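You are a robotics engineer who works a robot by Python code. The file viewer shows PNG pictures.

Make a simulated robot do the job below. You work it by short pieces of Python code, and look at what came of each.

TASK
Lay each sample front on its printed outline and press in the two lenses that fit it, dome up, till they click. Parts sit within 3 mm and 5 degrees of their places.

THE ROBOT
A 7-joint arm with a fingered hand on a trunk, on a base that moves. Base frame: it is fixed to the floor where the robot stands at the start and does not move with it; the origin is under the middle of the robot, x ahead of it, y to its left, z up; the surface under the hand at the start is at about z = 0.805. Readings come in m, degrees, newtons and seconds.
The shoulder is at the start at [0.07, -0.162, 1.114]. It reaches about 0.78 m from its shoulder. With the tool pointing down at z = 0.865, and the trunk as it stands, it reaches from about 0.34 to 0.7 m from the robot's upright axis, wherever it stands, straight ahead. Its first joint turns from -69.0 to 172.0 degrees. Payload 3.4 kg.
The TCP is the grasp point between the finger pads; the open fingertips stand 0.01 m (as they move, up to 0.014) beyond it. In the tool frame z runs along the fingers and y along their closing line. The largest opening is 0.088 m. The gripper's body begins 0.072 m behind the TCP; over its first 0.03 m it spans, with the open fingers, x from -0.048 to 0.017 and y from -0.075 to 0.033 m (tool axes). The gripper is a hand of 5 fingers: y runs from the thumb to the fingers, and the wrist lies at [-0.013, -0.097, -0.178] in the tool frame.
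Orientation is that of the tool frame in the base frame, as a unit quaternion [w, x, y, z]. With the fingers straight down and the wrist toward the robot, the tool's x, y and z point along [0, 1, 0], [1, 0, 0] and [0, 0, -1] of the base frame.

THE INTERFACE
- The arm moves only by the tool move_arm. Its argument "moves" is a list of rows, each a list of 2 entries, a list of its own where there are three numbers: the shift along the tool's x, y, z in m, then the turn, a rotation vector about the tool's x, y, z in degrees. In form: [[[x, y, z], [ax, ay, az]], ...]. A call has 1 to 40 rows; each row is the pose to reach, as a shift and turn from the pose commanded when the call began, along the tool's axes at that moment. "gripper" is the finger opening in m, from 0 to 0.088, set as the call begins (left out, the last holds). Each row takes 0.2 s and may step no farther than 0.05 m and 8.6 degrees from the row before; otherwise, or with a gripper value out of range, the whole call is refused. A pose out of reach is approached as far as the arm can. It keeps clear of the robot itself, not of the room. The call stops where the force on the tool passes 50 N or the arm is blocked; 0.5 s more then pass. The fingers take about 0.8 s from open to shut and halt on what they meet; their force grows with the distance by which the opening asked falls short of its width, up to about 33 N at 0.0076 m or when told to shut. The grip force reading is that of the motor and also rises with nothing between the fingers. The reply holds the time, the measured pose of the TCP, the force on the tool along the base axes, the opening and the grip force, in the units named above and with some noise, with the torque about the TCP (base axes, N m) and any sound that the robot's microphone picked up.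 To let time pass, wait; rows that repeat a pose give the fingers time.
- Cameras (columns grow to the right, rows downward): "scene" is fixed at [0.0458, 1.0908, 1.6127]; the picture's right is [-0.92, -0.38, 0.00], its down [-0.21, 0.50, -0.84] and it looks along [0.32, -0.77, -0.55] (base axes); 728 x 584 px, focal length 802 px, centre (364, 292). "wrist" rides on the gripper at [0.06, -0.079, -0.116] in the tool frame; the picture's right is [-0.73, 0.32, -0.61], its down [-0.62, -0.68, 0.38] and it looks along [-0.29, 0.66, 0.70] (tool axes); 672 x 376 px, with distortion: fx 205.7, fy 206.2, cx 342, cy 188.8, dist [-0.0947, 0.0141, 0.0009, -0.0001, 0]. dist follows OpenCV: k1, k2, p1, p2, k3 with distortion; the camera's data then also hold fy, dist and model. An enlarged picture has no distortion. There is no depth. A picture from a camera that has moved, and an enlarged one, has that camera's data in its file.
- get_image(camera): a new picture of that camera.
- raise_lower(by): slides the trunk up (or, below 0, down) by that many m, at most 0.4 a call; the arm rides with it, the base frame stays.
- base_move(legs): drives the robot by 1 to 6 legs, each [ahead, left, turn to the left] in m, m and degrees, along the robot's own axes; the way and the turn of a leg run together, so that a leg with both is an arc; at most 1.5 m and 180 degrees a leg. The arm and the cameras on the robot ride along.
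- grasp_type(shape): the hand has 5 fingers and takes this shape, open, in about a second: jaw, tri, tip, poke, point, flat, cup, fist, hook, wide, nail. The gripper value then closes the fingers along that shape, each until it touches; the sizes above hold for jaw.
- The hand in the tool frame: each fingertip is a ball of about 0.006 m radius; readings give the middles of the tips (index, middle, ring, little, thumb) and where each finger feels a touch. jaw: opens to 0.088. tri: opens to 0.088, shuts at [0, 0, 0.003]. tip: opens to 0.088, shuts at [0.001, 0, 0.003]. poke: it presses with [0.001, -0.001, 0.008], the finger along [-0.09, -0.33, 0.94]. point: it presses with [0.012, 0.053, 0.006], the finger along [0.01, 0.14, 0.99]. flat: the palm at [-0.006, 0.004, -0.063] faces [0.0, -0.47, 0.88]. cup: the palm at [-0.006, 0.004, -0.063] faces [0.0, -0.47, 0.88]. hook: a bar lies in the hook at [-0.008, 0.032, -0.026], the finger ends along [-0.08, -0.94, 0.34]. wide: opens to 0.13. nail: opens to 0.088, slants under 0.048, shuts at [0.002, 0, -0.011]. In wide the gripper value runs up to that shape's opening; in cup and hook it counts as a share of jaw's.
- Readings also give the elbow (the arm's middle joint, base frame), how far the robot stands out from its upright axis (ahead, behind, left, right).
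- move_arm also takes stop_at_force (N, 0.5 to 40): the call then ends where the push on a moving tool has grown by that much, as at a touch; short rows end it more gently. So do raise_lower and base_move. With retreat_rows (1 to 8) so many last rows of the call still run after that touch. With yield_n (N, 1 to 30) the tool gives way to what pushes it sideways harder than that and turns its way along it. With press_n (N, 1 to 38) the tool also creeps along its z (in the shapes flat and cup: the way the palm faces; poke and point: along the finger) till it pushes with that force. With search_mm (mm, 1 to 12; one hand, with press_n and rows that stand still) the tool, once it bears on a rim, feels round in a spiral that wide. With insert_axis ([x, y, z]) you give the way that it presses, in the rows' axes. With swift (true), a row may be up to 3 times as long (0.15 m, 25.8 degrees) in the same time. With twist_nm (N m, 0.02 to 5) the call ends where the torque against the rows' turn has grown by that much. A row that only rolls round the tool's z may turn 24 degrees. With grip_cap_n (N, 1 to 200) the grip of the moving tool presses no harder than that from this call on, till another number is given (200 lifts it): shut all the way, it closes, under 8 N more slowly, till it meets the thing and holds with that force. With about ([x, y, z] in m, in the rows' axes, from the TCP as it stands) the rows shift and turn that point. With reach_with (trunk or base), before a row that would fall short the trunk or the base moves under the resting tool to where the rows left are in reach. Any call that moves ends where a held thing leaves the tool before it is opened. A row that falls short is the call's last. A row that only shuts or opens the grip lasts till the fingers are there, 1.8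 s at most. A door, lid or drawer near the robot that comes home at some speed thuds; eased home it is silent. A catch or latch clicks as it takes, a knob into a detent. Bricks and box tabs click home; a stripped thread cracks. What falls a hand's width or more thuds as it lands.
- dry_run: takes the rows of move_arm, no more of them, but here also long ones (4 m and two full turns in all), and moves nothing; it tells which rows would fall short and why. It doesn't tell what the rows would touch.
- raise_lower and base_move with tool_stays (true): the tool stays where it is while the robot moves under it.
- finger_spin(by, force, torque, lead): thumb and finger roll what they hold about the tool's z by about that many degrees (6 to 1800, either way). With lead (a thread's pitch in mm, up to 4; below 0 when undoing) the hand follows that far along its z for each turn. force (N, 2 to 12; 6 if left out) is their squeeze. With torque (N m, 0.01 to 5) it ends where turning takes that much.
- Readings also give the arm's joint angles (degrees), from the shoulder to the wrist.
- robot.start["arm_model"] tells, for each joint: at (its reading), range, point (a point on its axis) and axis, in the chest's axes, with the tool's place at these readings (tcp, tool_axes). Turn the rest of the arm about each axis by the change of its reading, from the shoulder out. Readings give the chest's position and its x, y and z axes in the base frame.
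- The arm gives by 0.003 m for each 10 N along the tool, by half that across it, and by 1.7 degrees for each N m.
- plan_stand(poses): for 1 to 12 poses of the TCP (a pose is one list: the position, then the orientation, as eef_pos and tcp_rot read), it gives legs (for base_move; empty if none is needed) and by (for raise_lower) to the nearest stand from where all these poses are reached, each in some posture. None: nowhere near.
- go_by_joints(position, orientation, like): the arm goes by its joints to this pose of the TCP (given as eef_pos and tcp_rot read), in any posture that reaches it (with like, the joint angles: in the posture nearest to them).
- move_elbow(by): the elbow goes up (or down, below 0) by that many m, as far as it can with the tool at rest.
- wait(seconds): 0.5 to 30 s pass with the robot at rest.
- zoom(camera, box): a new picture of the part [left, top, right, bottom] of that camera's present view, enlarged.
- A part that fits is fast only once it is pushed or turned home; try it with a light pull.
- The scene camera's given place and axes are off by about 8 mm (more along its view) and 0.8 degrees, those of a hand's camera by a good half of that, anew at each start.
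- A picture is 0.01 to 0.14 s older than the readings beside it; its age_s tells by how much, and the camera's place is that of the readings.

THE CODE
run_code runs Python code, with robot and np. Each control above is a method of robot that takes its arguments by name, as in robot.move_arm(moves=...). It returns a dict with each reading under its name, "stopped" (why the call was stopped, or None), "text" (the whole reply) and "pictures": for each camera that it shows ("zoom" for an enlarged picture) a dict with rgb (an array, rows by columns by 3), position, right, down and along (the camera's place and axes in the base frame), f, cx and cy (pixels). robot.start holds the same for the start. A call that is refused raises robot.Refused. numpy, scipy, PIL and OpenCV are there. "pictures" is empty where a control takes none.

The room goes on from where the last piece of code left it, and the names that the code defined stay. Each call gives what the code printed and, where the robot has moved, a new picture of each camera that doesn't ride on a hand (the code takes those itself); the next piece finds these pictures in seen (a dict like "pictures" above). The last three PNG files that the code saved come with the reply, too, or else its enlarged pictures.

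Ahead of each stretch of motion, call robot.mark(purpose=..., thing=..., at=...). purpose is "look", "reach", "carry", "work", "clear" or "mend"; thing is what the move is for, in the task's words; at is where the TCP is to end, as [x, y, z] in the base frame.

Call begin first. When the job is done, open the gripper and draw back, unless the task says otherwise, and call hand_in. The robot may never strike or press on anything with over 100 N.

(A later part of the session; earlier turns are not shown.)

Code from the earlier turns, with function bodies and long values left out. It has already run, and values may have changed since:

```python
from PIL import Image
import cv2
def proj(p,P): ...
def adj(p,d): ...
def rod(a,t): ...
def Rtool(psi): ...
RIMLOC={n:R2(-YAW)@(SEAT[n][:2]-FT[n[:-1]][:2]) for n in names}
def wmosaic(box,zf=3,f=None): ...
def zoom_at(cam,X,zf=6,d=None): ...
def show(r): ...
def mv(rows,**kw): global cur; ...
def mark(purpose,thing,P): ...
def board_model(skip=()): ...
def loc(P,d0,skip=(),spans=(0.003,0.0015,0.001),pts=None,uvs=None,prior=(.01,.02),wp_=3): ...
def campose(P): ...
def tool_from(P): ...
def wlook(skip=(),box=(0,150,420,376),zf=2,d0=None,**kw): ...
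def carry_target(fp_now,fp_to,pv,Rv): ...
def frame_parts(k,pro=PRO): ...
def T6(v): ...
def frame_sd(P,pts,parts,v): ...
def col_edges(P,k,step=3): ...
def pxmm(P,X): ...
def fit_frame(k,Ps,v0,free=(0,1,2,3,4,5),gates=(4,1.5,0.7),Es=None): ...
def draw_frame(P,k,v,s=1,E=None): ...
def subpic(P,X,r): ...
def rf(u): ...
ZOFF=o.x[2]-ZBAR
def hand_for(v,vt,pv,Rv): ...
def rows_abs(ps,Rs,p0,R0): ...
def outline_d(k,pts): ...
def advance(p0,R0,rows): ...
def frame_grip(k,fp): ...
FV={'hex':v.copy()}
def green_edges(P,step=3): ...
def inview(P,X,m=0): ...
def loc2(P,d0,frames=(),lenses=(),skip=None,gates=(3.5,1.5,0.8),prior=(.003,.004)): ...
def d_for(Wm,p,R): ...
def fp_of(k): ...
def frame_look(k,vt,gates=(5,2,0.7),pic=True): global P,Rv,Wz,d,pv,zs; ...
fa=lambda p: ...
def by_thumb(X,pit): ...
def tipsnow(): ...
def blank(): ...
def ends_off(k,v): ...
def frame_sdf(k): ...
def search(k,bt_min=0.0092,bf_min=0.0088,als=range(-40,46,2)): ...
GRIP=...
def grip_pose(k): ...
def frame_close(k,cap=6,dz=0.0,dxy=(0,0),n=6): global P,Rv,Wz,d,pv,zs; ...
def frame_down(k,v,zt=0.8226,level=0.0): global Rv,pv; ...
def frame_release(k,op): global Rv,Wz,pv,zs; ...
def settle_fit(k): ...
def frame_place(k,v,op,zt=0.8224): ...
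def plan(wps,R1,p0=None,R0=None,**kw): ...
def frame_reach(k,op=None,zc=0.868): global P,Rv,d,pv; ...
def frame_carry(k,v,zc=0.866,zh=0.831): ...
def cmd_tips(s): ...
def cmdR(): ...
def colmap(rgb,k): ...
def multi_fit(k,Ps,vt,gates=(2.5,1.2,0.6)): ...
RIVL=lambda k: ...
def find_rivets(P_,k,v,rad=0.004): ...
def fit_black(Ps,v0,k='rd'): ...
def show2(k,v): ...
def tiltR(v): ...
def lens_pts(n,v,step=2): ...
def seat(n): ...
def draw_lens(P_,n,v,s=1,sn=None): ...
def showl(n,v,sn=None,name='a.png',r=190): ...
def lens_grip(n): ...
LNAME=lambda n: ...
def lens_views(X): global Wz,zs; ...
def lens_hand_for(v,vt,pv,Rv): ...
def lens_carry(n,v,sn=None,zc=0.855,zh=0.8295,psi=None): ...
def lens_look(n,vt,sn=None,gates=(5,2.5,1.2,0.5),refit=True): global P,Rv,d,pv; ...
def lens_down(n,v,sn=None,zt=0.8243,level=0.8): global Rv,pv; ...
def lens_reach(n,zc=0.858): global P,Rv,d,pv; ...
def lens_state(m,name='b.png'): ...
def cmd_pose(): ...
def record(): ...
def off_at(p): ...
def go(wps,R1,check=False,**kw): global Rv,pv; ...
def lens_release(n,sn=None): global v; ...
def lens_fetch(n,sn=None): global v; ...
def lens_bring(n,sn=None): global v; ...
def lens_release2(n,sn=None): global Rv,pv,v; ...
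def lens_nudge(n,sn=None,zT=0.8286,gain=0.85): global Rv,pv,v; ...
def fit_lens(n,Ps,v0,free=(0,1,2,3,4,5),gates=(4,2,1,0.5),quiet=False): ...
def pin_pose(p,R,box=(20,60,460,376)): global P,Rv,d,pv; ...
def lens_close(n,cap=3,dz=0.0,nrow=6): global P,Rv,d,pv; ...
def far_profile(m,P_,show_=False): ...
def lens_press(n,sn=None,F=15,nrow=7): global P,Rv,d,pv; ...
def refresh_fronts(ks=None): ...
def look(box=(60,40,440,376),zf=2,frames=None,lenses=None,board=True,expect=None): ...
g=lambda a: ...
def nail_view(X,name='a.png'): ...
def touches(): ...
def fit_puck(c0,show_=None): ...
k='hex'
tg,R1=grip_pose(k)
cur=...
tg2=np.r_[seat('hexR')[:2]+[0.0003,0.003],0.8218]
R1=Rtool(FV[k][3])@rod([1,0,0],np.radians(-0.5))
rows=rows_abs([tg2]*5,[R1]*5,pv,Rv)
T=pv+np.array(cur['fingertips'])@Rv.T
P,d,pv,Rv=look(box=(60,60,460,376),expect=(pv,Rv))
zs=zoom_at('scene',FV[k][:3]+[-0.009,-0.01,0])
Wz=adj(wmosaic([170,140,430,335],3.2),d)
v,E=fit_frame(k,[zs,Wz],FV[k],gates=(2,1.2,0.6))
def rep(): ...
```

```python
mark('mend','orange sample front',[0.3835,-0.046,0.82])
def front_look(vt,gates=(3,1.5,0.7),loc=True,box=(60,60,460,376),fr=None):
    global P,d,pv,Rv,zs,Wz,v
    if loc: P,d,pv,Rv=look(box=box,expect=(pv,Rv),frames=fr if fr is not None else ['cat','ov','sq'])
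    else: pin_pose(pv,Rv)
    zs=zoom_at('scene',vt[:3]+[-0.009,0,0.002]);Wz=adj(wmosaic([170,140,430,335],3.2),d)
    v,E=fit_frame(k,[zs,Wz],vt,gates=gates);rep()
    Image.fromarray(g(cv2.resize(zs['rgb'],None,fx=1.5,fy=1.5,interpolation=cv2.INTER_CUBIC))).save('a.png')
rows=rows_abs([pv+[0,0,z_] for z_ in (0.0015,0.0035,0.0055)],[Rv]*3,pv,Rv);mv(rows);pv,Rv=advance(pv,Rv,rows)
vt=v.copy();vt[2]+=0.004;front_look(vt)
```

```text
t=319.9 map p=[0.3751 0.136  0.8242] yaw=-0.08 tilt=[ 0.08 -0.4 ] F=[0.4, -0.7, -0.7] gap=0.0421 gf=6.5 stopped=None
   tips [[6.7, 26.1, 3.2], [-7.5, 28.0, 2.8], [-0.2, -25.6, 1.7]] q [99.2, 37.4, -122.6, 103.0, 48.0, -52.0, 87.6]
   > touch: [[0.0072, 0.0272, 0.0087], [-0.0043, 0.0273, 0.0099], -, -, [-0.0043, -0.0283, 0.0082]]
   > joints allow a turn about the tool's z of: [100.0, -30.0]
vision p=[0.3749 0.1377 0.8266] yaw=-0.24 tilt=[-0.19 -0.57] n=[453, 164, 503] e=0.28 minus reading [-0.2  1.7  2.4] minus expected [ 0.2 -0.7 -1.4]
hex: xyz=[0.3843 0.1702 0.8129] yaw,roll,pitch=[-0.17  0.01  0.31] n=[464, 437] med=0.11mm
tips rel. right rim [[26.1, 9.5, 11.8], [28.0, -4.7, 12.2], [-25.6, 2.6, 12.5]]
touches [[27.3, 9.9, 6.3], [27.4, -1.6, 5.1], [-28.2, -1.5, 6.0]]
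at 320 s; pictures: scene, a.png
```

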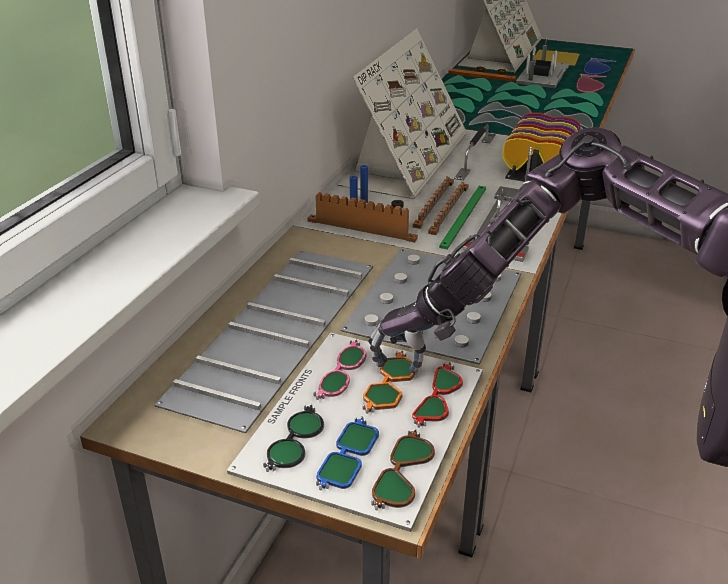

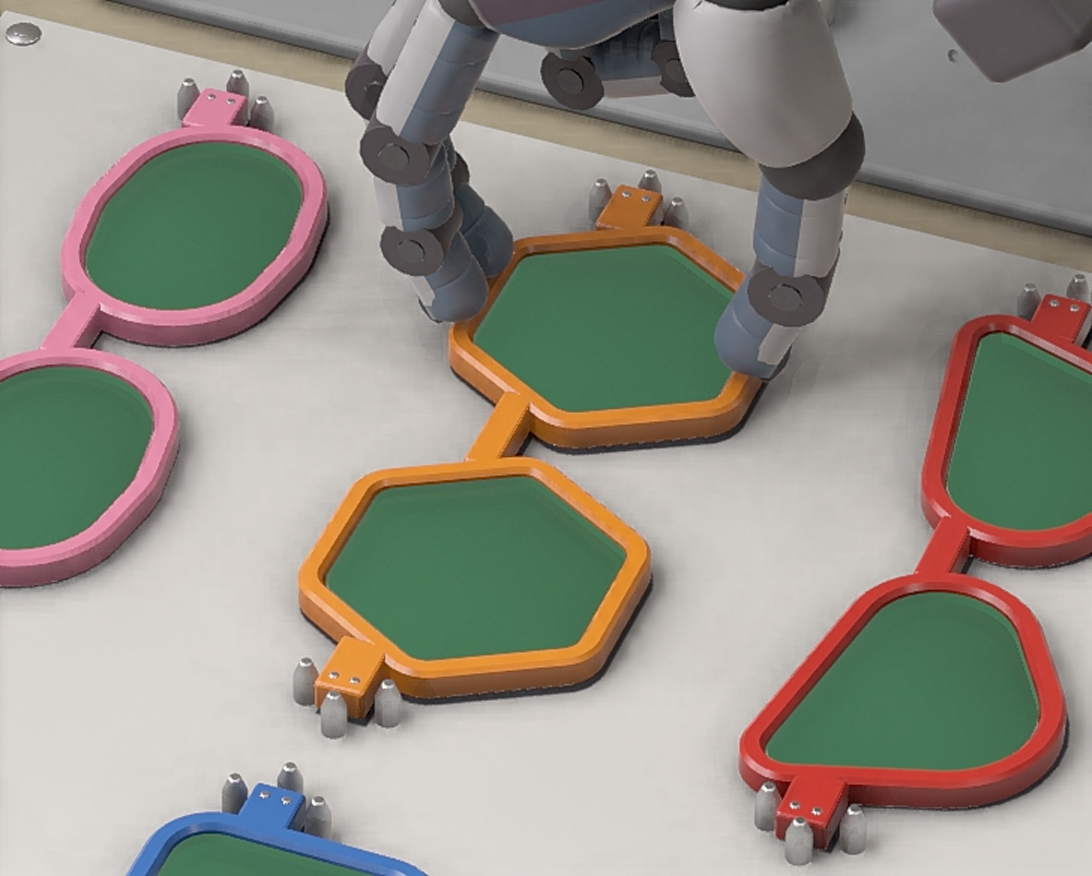

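```python
rows=rows_abs([pv+[0,0,z_] for z_ in (0.0012,0.0028,0.004)],[Rv]*3,pv,Rv);mv(rows);pv,Rv=advance(pv,Rv,rows)
vt=v.copy();vt[2]+=0.002;front_look(vt,gates=(4,2,0.7))
```

```text
t=320.9 map p=[0.3749 0.1361 0.8284] yaw=-0.08 tilt=[ 0.08 -0.4 ] F=[-0.5, 0.5, 0.6] gap=0.0417 gf=5.7 stopped=None
   tips [[6.7, 26.1, 3.2], [-7.5, 28.0, 2.8], [-0.2, -25.6, 1.7]] q [99.6, 37.5, -122.5, 103.2, 48.6, -52.2, 87.1]
   > touch: [-, [-0.0031, 0.0265, 0.0088], -, -, [-0.0036, -0.028, 0.0091]]
   > joints allow a turn about the tool's z of: [100.0, -30.0]
vision p=[0.3752 0.1378 0.8305] yaw=-0.25 tilt=[-0.19 -0.59] n=[437, 161, 533] e=0.27 minus reading [0.3 1.7 2.1] minus expected [ 0.3  0.1 -0. ]
hex: xyz=[0.3843 0.1702 0.8151] yaw,roll,pitch=[-0.09 -1.63  0.75] n=[473, 468] med=0.10mm
tips rel. right rim [[26.2, 9.2, 12.9], [28.1, -5.0, 13.0], [-25.5, 2.4, 13.1]]
touches [[26.7, -0.5, 7.1], [-27.7, -0.8, 5.5]]
at 321 s; pictures: scene, a.png
```

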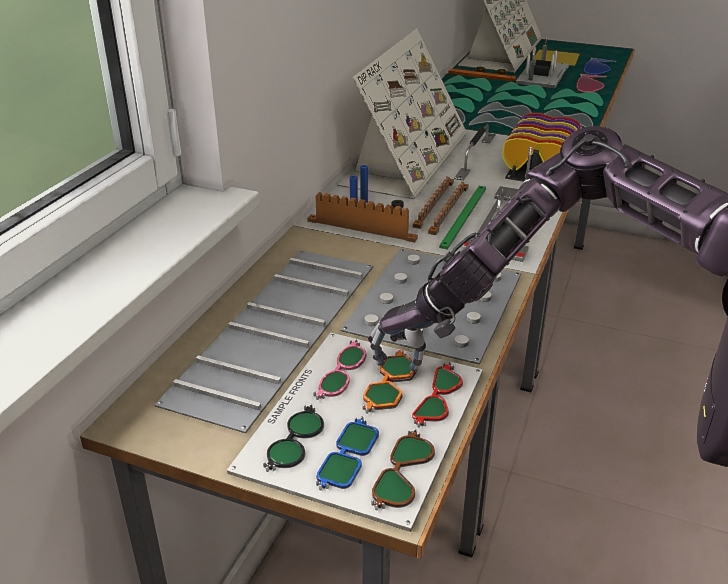

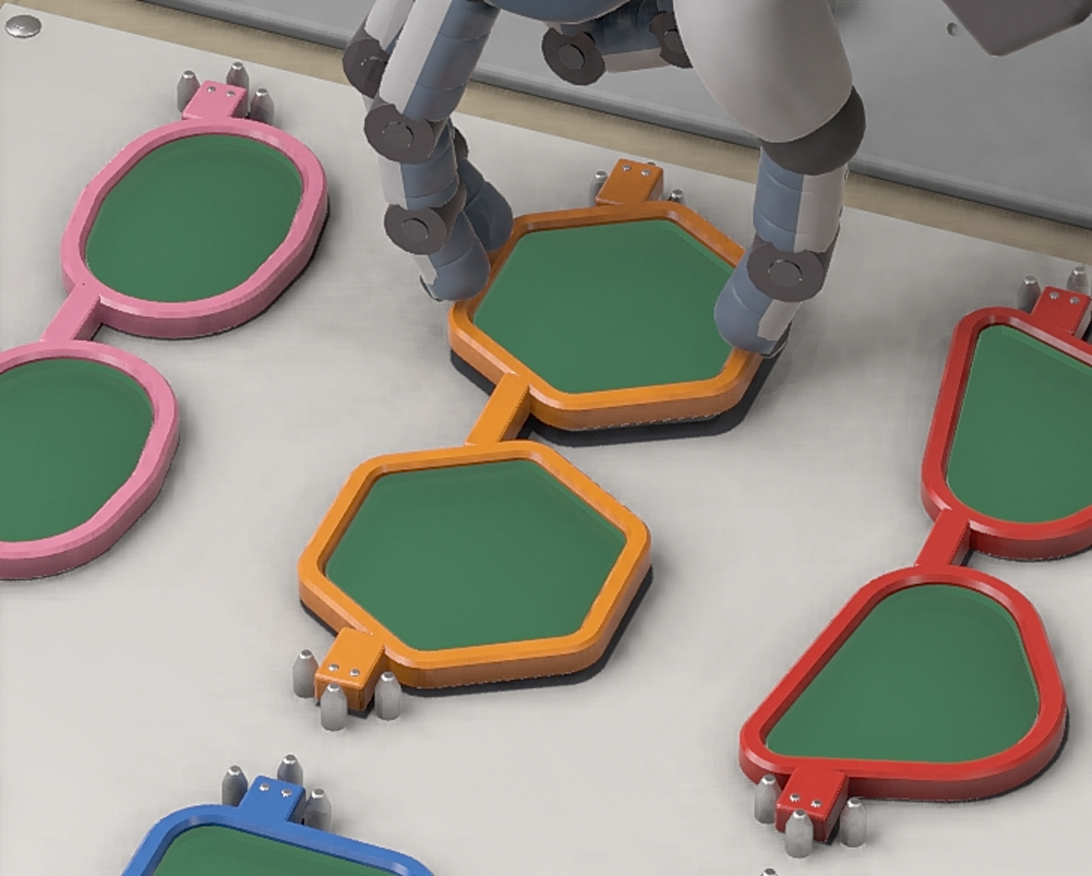

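```python
mark('mend','orange sample front',np.r_[FV[k][:2],0.815])
rows=rows_abs([pv-[0,0,z_] for z_ in (0.002,0.0035,0.004)],[Rv]*3,pv,Rv);mv(rows);pv,Rv=advance(pv,Rv,rows)
cb=FV[k][:2]+[-0.0007,0];R1=Rtool(FV[k][3])
rows=rows_abs([pv,pv+[0,0,0.002],pv+[0.001,0.003,0.008],np.r_[(pv[:2]+cb)/2,0.8395],np.r_[cb+[-0.001,-0.006],0.8405],np.r_[cb+[0,-0.0012],0.840]],[Rv]*3+[R1]*3,pv,Rv);mv(rows,gripper=0.062);pv,Rv=advance(pv,Rv,rows)
print(cur['stopped'])
if not cur['stopped']:
    cur=robot.grasp_type(shape='nail');show(cur)
    P,d,pv,Rv=look(box=(60,60,460,376),expect=(pv,Rv),frames=['cat','ov','sq'])
    zs=zoom_at('scene',FV[k][:3]+[-0.009,0,0]);Wz=adj(wmosaic([170,140,430,335],3.2),d)
    fv,E=fit_frame(k,[zs,Wz],FV[k],gates=(2,1.2,0.6))
    Image.fromarray(g(cv2.resize(zs['rgb'],None,fx=1.5,fy=1.5,interpolation=cv2.INTER_CUBIC))).save('a.png')
```

```text
t=321.7 map p=[0.3759 0.1359 0.8252] yaw=-0.08 tilt=[ 0.16 -0.32] F=[0.8, 0.1, 0.7] gap=0.0417 gf=5.9 stopped=None
   tips [[6.7, 26.1, 3.2], [-7.5, 28.0, 2.8], [-0.2, -25.6, 1.7]] q [99.1, 37.5, -122.4, 103.1, 48.0, -52.1, 87.4]
   > touch: [[0.0065, 0.0279, 0.0094], [-0.0034, 0.0275, 0.0091], -, -, [-0.0044, -0.0282, 0.0094]]
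   > joints allow a turn about the tool's z of: [100.0, -30.0]
t=324.0 map p=[0.3837 0.1675 0.8374] yaw=-0.16 tilt=[0.57 0.4 ] F=[0.7, 0.6, 0.1] gap=0.0616 gf=0.0 stopped=None
   tips [[6.6, 37.5, 3.7], [-8.2, 36.7, 2.7], [0.4, -37.9, 2.0]] q [99.5, 32.3, -120.8, 100.0, 52.1, -53.6, 87.3]
   > joints allow a turn about the tool's z of: [90.0, -30.0]
None
t=324.9 map p=[0.3838 0.1679 0.8372] yaw=0.00 tilt=[0.57 0.41] F=[-0.4, 0.1, 0.4] gap=0.0791 gf=0.1 stopped=None
   tips [[1.3, 46.3, 2.7], [-8.3, -3.4, -38.2], [0.2, -50.6, 1.4]] q [99.4, 32.2, -120.8, 100.0, 52.0, -53.5, 87.3]
vision p=[0.3836 0.1686 0.8405] yaw=-0.20 tilt=[0.48 0.35] n=[267, 137, 230, 715] e=0.26 minus reading [-0.2  0.7  3.3] minus expected [ 0.1 -0.6  0.5]
hex: xyz=[0.384  0.1703 0.813 ] yaw,roll,pitch=[-0.21 -0.02  0.46] n=[458, 382] med=0.10mm
at 330 s; pictures: scene, a.png
```

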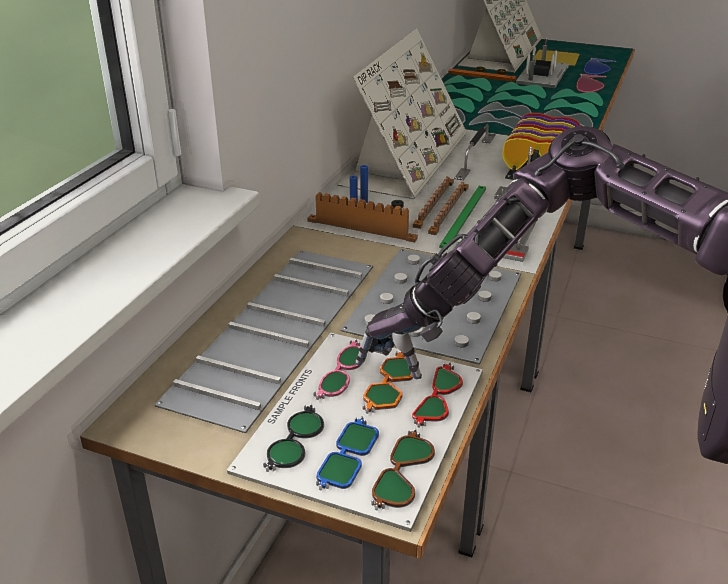

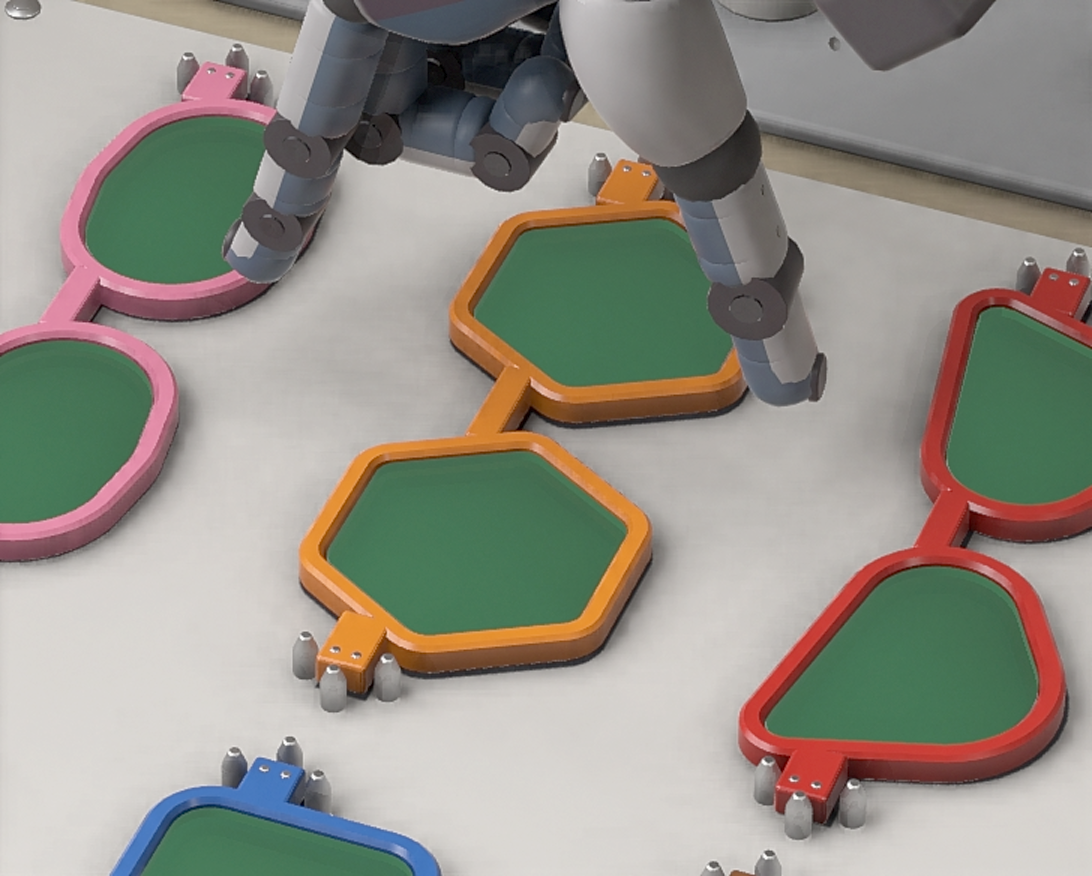

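```python
FV[k][:2]=fv[:2];FV[k][3]=fv[3]
def ortho(P_,c,z,r=0.02,s=20):
    xs=np.arange(-r,r,0.001/s);Xg,Yg=np.meshgrid(xs,xs);W_=np.stack([c[0]-Yg,c[1]-Xg,np.full_like(Xg,z)],-1)
    uv=proj(P_,W_.reshape(-1,3)).reshape(len(xs),len(xs),2).astype(np.float32)
    im=g(cv2.remap(P_['rgb'],uv[...,0],uv[...,1],cv2.INTER_CUBIC)).copy()
    for t in range(-int(r*1000),int(r*1000)+1,1):
        u=int((r*1000+t)*s);L_=12 if t%5==0 else 5;m_=int(r*1000*s)
        cv2.line(im,(m_-L_,u),(m_+L_,u),(0,0,255),1);cv2.line(im,(u,m_-L_),(u,m_+L_),(0,0,255),1)
    return im
zw=zoom_at('wrist',np.r_[FV[k][:2],0.818],zf=8,d=d)
Image.fromarray(np.hstack([ortho(zs,FV[k][:2],0.818,0.017),ortho(zw,FV[k][:2],0.818,0.017)])).save('a.png')
```

```text
at 332 s; pictures: a.png
```

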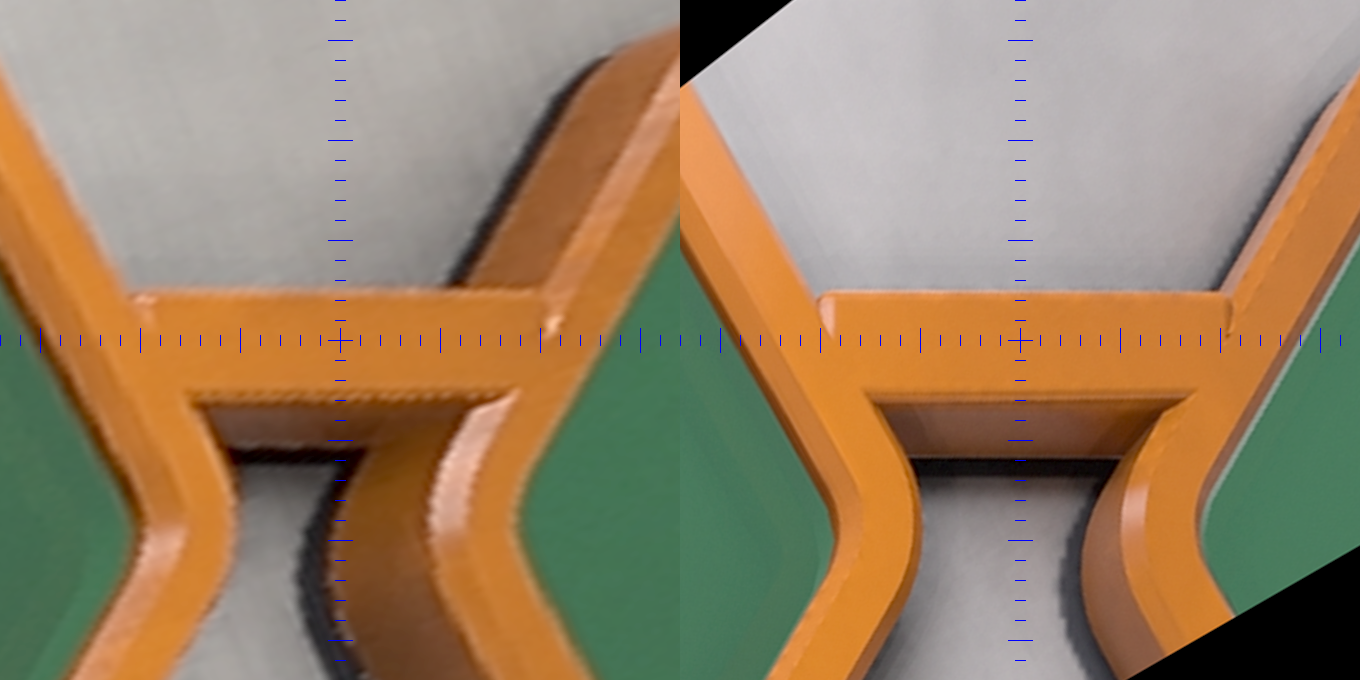

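```python
tg=np.r_[FV[k][:2]+[-0.0002,-0.0006],0.815];R1=Rtool(FV[k][3])
rows=rows_abs([tg+[0,0,z_] for z_ in (0.0235,0.020,0.015,0.010,0.0055,0.002,0.0)],[R1]*7,pv,Rv);mv(rows,gripper=0.011);pv,Rv=advance(pv,Rv,rows)
P,d,pv,Rv=look(box=(60,60,460,376),expect=(pv,Rv),frames=['cat','ov','sq','hex'])
v=FV[k].copy()
def rep():
    T=pv+np.array(cur['fingertips'])@Rv.T
    print('tips rel. front',((((T[[0,4]]-v[:3])@T6(v))+[0,0,ZOFF])*1000).round(1).tolist())
    print('touches',[((((t-v[:3])@T6(v))+[0,0,ZOFF])*1000).round(1).tolist() for t in touches()])
rep();nail_view(np.r_[FV[k][:2],0.822]+[-0.005,0,0])
zw=zoom_at('wrist',np.r_[FV[k][:2],0.82],zf=7,d=d);Image.fromarray(g(zw['rgb'])).save('b.png')
```

```text
t=336.0 map p=[0.3846 0.1689 0.8127] yaw=0.00 tilt=[ 0.32 -0.32] F=[0.0, 0.3, -0.4] gap=0.0136 gf=0.1 stopped=None
   tips [[2.9, 9.6, -11.5], [-6.4, -2.4, -41.4], [1.7, -13.7, -11.0]] q [95.5, 31.5, -120.8, 98.6, 47.2, -53.0, 89.8]
   > joints allow a turn about the tool's z of: [90.0, -30.0]
vision p=[0.3835 0.1695 0.8151] yaw=-0.18 tilt=[ 0.26 -0.24] n=[278, 126, 183, 152, 635] e=0.29 minus reading [-1.1  0.6  2.5] minus expected [-0.3 -0.2  0.1]
tips rel. front [[9.1, 2.1, 14.7], [-14.2, 0.8, 14.1]]
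touches []
at 336 s; pictures: scene, a.png, b.png
```

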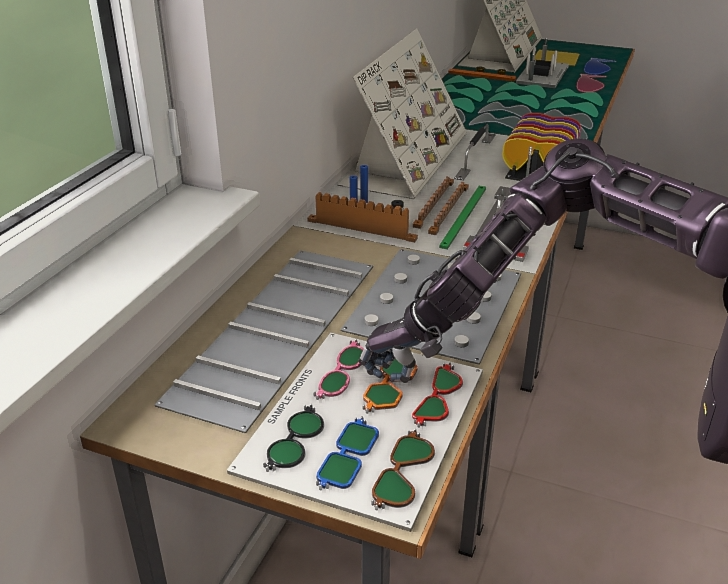

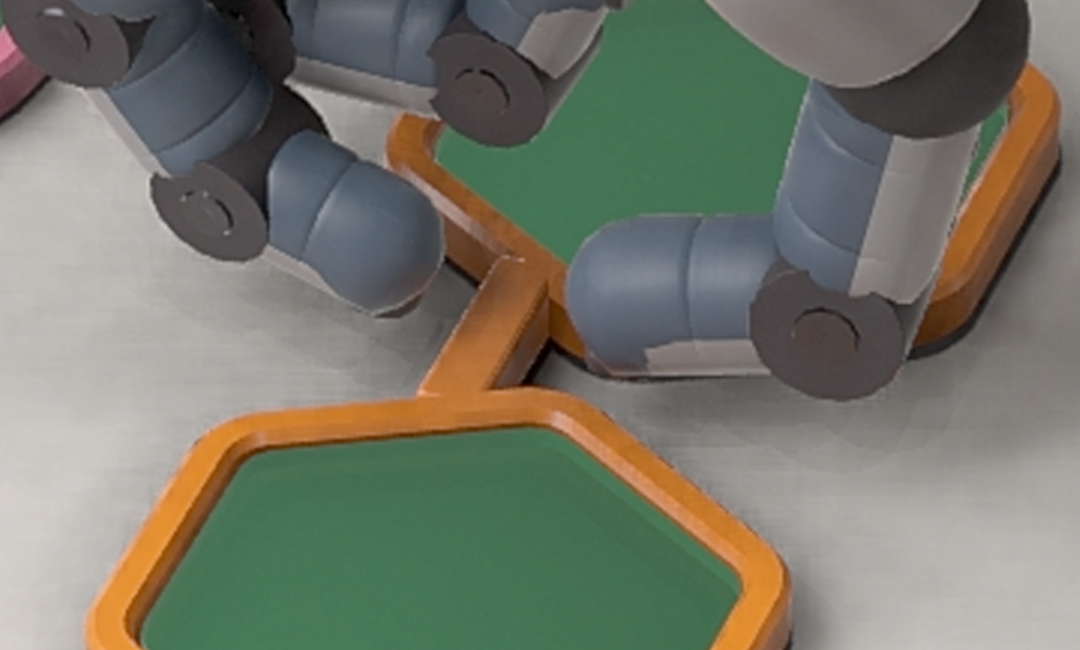

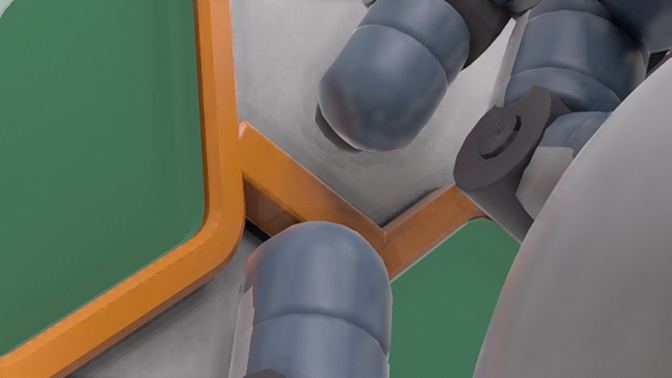

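```python
tg=np.r_[FV[k][:2]+[0.0003,-0.0013],0.8112]
rows=rows_abs([tg+[0,0,0.0015]]+[tg]*4,[R1]*5,pv,Rv);mv(rows,press_n=2.5);pv,Rv=advance(pv,Rv,rows)
P,d,pv,Rv=look(box=(60,60,460,376),expect=(pv,Rv),frames=['cat','ov','sq','hex'])
rep();nail_view(np.r_[FV[k][:2],0.822]+[-0.005,0,0])
zw=zoom_at('wrist',np.r_[FV[k][:2],0.82],zf=7,d=d);Image.fromarray(g(zw['rgb'])).save('b.png')
```

```text
t=337.3 map p=[0.3853 0.1694 0.8088] yaw=0.00 tilt=[-0.16  0.  ] F=[1.0, -0.1, 5.5] gap=0.0112 gf=0.1 stopped=None
   tips [[2.1, 11.1, -11.3], [-6.9, -4.3, -38.4], [2.3, -11.0, -12.1]] q [95.1, 31.1, -120.9, 97.8, 47.5, -53.1, 89.2]
   > mean force: [-0.14, -0.33, 4.75]
   > touch: [-, -, -, -, [0.0066, -0.0082, -0.0068]]
   > joints allow a turn about the tool's z of: [90.0, -30.0]
vision p=[0.3841 0.1693 0.8119] yaw=-0.22 tilt=[-0.36  0.  ] n=[278, 127, 168, 162, 608] e=0.26 minus reading [-1.2 -0.1  3.2] minus expected [-0.2  0.3  0.7]
tips rel. front [[11.3, 1.2, 11.2], [-10.8, 1.4, 12.0]]
touches [[-8.0, 5.6, 6.7]]
at 337 s; pictures: scene, a.png, b.png
```

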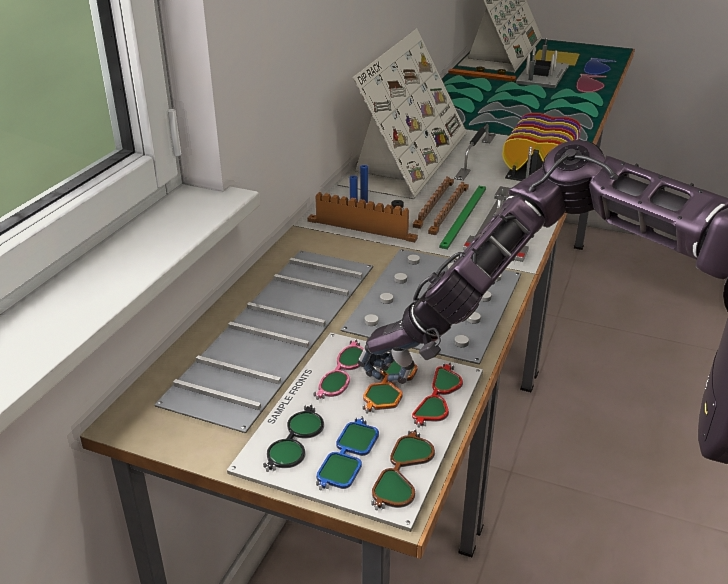

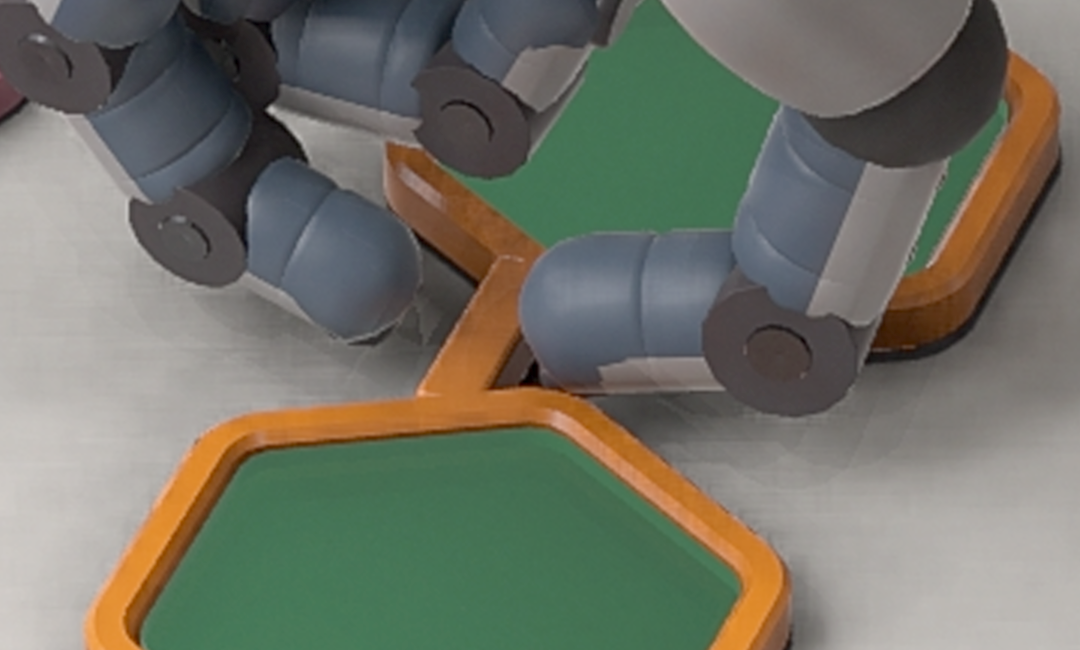

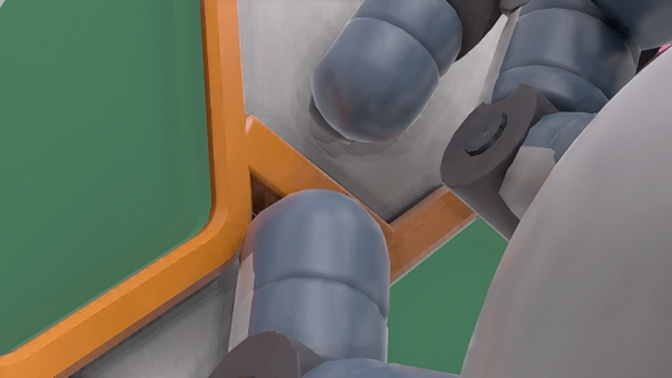

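```python
rows=rows_abs([pv+[0,-0.0008,0.0008],pv+[0,-0.0017,0.0],pv+[0,-0.0017,-0.001],pv+[0,-0.0017,-0.001],pv+[0,-0.0017,-0.001]],[Rv]*5,pv,Rv);mv(rows,press_n=3);pv,Rv=advance(pv,Rv,rows)
P,d,pv,Rv=look(box=(60,60,460,376),expect=(pv,Rv),frames=['cat','ov','sq','hex'])
rep();nail_view(np.r_[FV[k][:2],0.822]+[-0.005,0,0])
zw=zoom_at('wrist',np.r_[FV[k][:2],0.82],zf=7,d=d);Image.fromarray(g(zw['rgb'])).save('b.png')
```

```text
t=338.9 map p=[0.3841 0.1669 0.8086] yaw=0.00 tilt=[-0.16  0.  ] F=[-0.7, 1.9, 3.5] gap=0.0122 gf=0.1 stopped=None
   tips [[1.6, 11.1, -10.2], [-6.9, -4.3, -38.4], [2.7, -13.0, -11.1]] q [94.9, 31.2, -120.8, 97.7, 47.4, -53.1, 89.2]
   > mean force: [-0.24, 0.78, 1.81]
   > touch: [-, -, -, -, [0.0002, -0.0117, -0.0084]]
   > joints allow a turn about the tool's z of: [90.0, -30.0]
vision p=[0.3838 0.1685 0.8107] yaw=-0.21 tilt=[-0.41  0.04] n=[281, 132, 166, 179, 597] e=0.28 minus reading [-0.3  1.6  2.2] minus expected [-0.4  0.9 -0.2]
tips rel. front [[10.9, -0.1, 8.9], [-13.2, 1.0, 9.8]]
touches [[-11.9, -1.5, 7.1]]
at 339 s; pictures: scene, a.png, b.png
```

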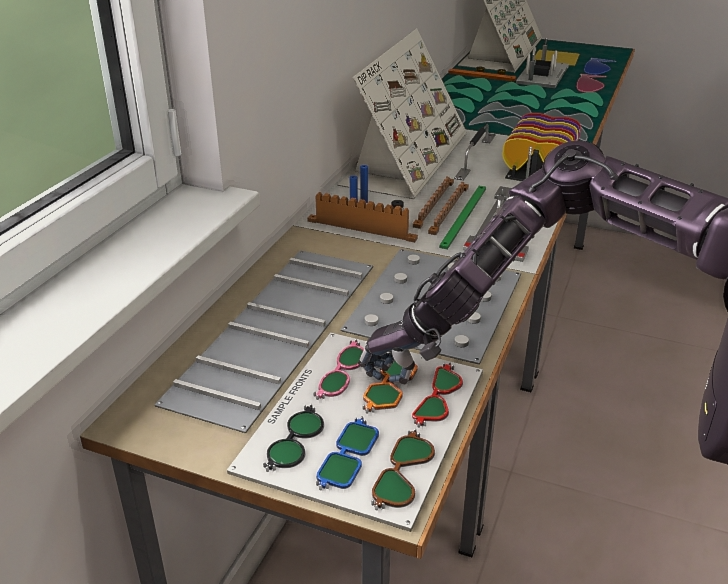

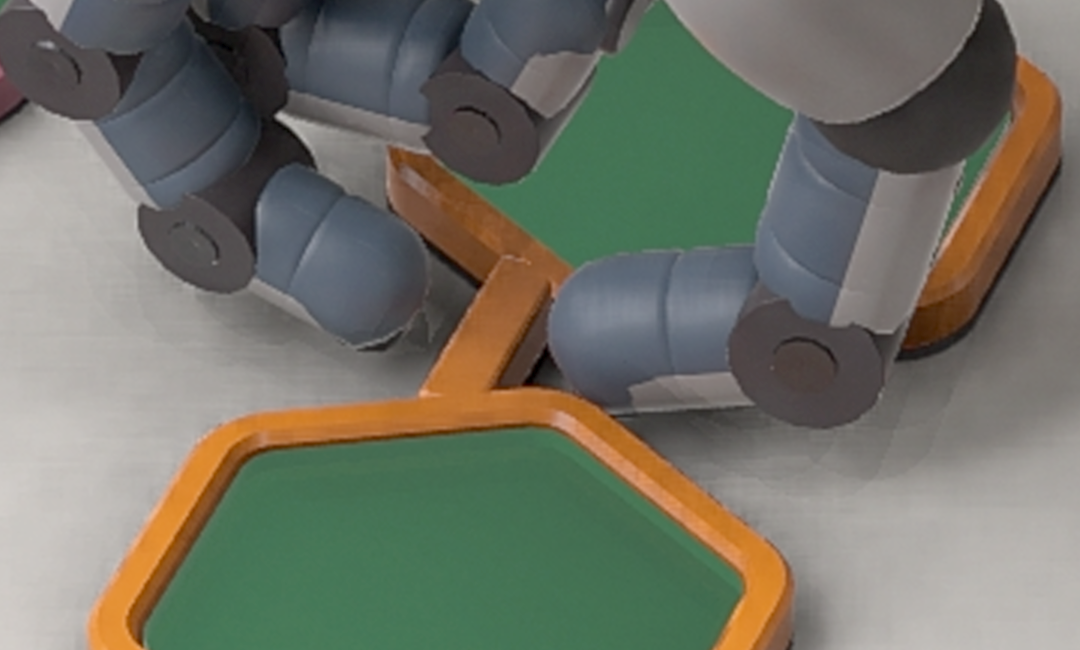

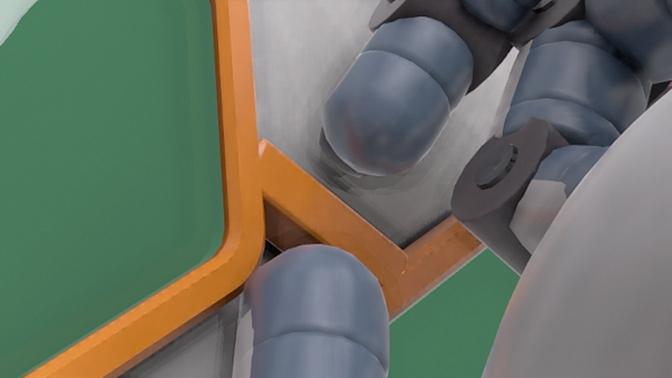

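```python
mv([[[0,0,0],[0,0,0]]]*5,gripper=0.0,grip_cap_n=8)
front_look(FV[k].copy(),gates=(2,1.2,0.6));nail_view(np.r_[FV[k][:2],0.822]+[-0.005,0,0])
zw=zoom_at('wrist',np.r_[FV[k][:2],0.82],zf=7,d=d);Image.fromarray(g(zw['rgb'])).save('b.png')
```

```text
t=340.6 map p=[0.385  0.1684 0.8079] yaw=0.00 tilt=[-0.16  0.  ] F=[1.2, 0.6, 1.6] gap=0.0027 gf=7.9 stopped=None
   tips [[3.0, 6.4, -10.5], [-6.4, -4.0, -47.1], [2.5, -8.7, -12.0]] q [95.0, 31.3, -120.9, 97.7, 47.4, -53.0, 89.1]
   > mean force: [0.09, 1.27, 1.9]
   > touch: [[0.0011, 0.0018, -0.0065], -, -, -, [-0.0001, -0.0045, -0.006]]
   > joints allow a turn about the tool's z of: [90.0, -30.0]
vision p=[0.3843 0.1678 0.8108] yaw=-0.21 tilt=[-0.43  0.04] n=[280, 135, 167, 592] e=0.24 minus reading [-0.7 -0.6  2.9] minus expected [ 0.5 -0.7  0.1]
hex: xyz=[0.3835 0.1701 0.8129] yaw,roll,pitch=[ 0.26 -0.08  0.33] n=[320, 370] med=0.11mm
tips rel. front [[7.1, 0.7, 9.4], [-8.0, 0.3, 10.8]]
touches [[2.5, -1.2, 5.4], [-3.8, -2.4, 4.8]]
at 341 s; pictures: scene, a.png, b.png
```

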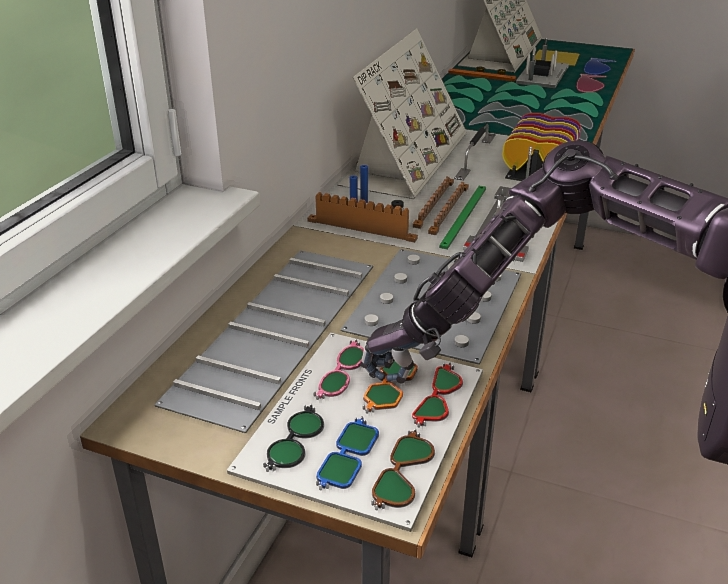

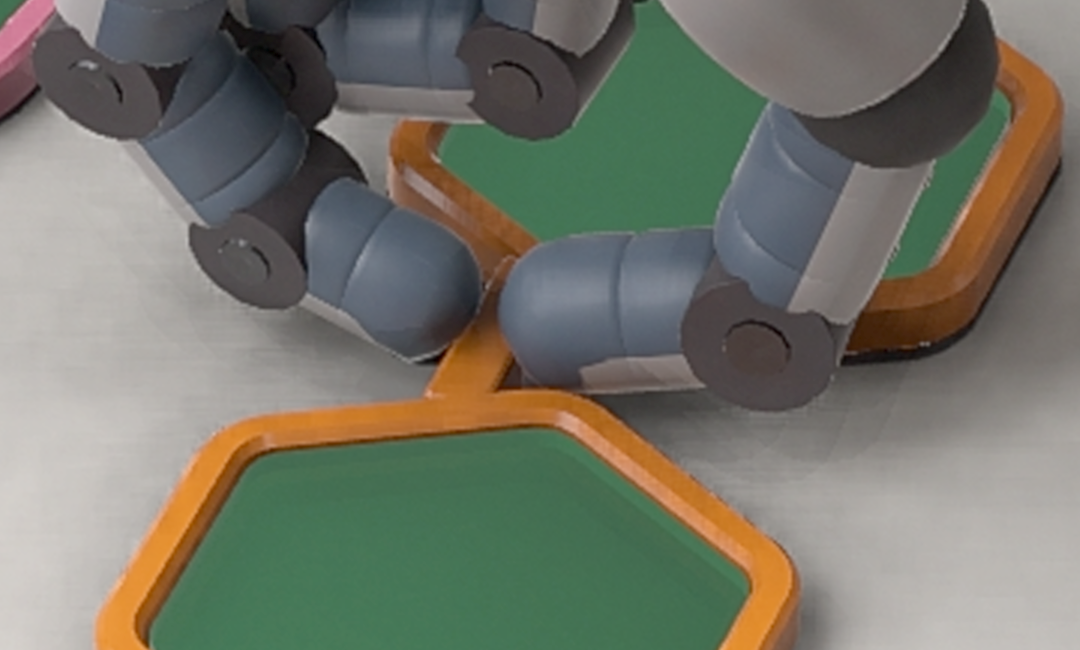

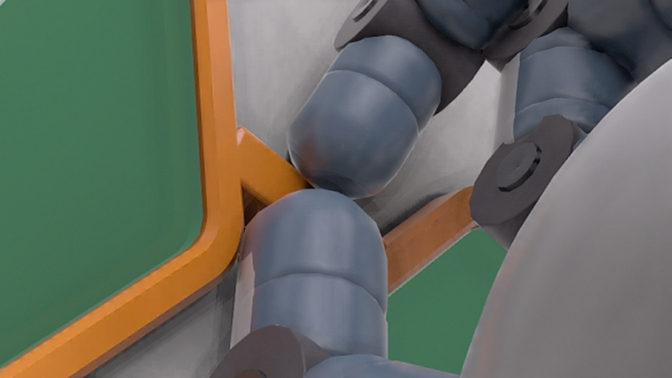

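```python
mark('mend','orange sample front',[0.3935,-0.0136,0.809])
rows=rows_abs([pv+[0,0.0002,z_] for z_ in (0.0012,0.003,0.005)],[Rv]*3,pv,Rv);mv(rows);pv,Rv=advance(pv,Rv,rows)
vt=v.copy();vt[2]+=0.004;front_look(vt,gates=(5,2.5,1.2,0.6));print(ends_off(k,v).round(1))
```

```text
t=341.8 map p=[0.3847 0.167  0.813 ] yaw=-0.16 tilt=[-0.16  0.  ] F=[-0.3, 0.3, 0.3] gap=0.0015 gf=3.8 stopped=None
   tips [[4.3, 3.8, -10.6], [-6.4, -4.0, -47.1], [2.5, -8.7, -12.0]] q [95.6, 31.5, -120.6, 98.3, 48.0, -53.5, 88.7]
   > touch: [[0.0002, 0.0011, -0.0054], -, -, -, [-0.0008, -0.0053, -0.0049]]
   > joints allow a turn about the tool's z of: [90.0, -30.0]
vision p=[0.3838 0.1674 0.8158] yaw=-0.25 tilt=[-0.43  0.04] n=[282, 128, 158, 615] e=0.24 minus reading [-0.9  0.4  2.9] minus expected [-0.5 -0.6  0. ]
hex: xyz=[0.3831 0.1703 0.8164] yaw,roll,pitch=[-0.15  0.05 -3.55] n=[339, 373] med=0.14mm
tips rel. front [[5.2, 1.5, 10.7], [-7.2, -0.3, 12.9]]
touches [[2.2, -2.6, 5.7], [-4.3, -3.6, 5.6]]
[[-0.8 -0.2  3.5]
 [-0.7 -0.2  3.3]]
at 342 s; pictures: scene, a.png
```

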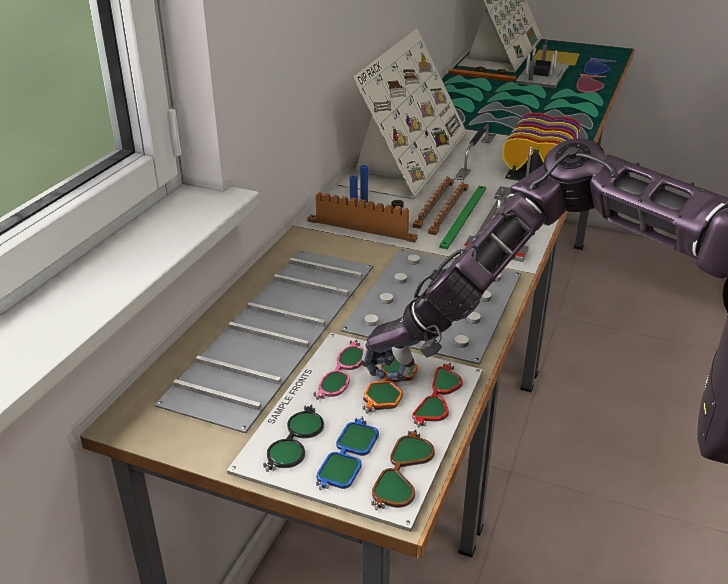

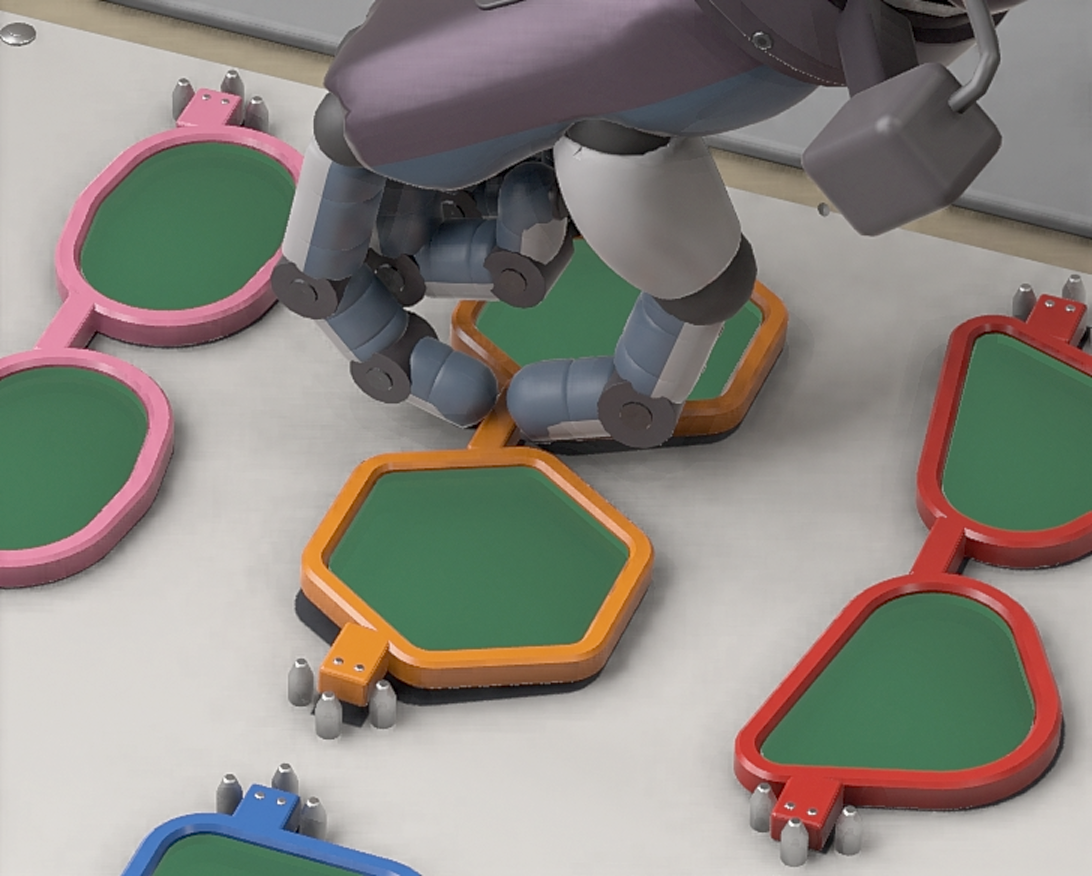

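```python
rows=rows_abs([pv+[0.0002,0.0001,z_] for z_ in (0.0015,0.003,0.0042)],[Rv]*3,pv,Rv);mv(rows);pv,Rv=advance(pv,Rv,rows)
vt=v.copy();vt[2]+=0.004;front_look(vt,gates=(5,2.5,1.2,0.6));print(ends_off(k,v).round(1))
zw=zoom_at('wrist',v[:3]+[0,0,0.006],zf=9,d=d);Image.fromarray(g(zw['rgb'])).save('b.png');nail_view(v[:3]+[-0.005,0,0.008],'c.png')
```

```text
t=342.5 map p=[0.3858 0.1666 0.8166] yaw=-0.08 tilt=[-0.32  0.  ] F=[-0.2, -1.0, -0.3] gap=0.0015 gf=3.6 stopped=None
   tips [[2.2, 4.7, -10.1], [-7.2, -2.2, -45.4], [2.5, -8.8, -10.9]] q [95.9, 31.5, -120.5, 98.3, 48.4, -53.6, 88.4]
   > touch: [[-0.0013, 0.0017, -0.0044], -, -, -, [-0.0018, -0.006, -0.0045]]
   > joints allow a turn about the tool's z of: [90.0, -30.0]
vision p=[0.3846 0.1678 0.8185] yaw=-0.19 tilt=[-0.38  0.06] n=[278, 130, 184, 630] e=0.26 minus reading [-1.2  1.2  1.8] minus expected [ 0.6  0.3 -1.6]
hex: xyz=[0.3844 0.17   0.8188] yaw,roll,pitch=[ 0.34 -0.07 -9.31] n=[340, 402] med=0.14mm
tips rel. front [[6.5, 0.0, 9.8], [-6.7, 0.4, 12.8]]
touches [[2.5, -3.5, 4.7], [-5.0, -3.9, 6.1]]
[[-0.1 -0.5  5.6]
 [ 1.2 -0.5  5.9]]
at 343 s; pictures: scene, a.png, b.png, c.png
```

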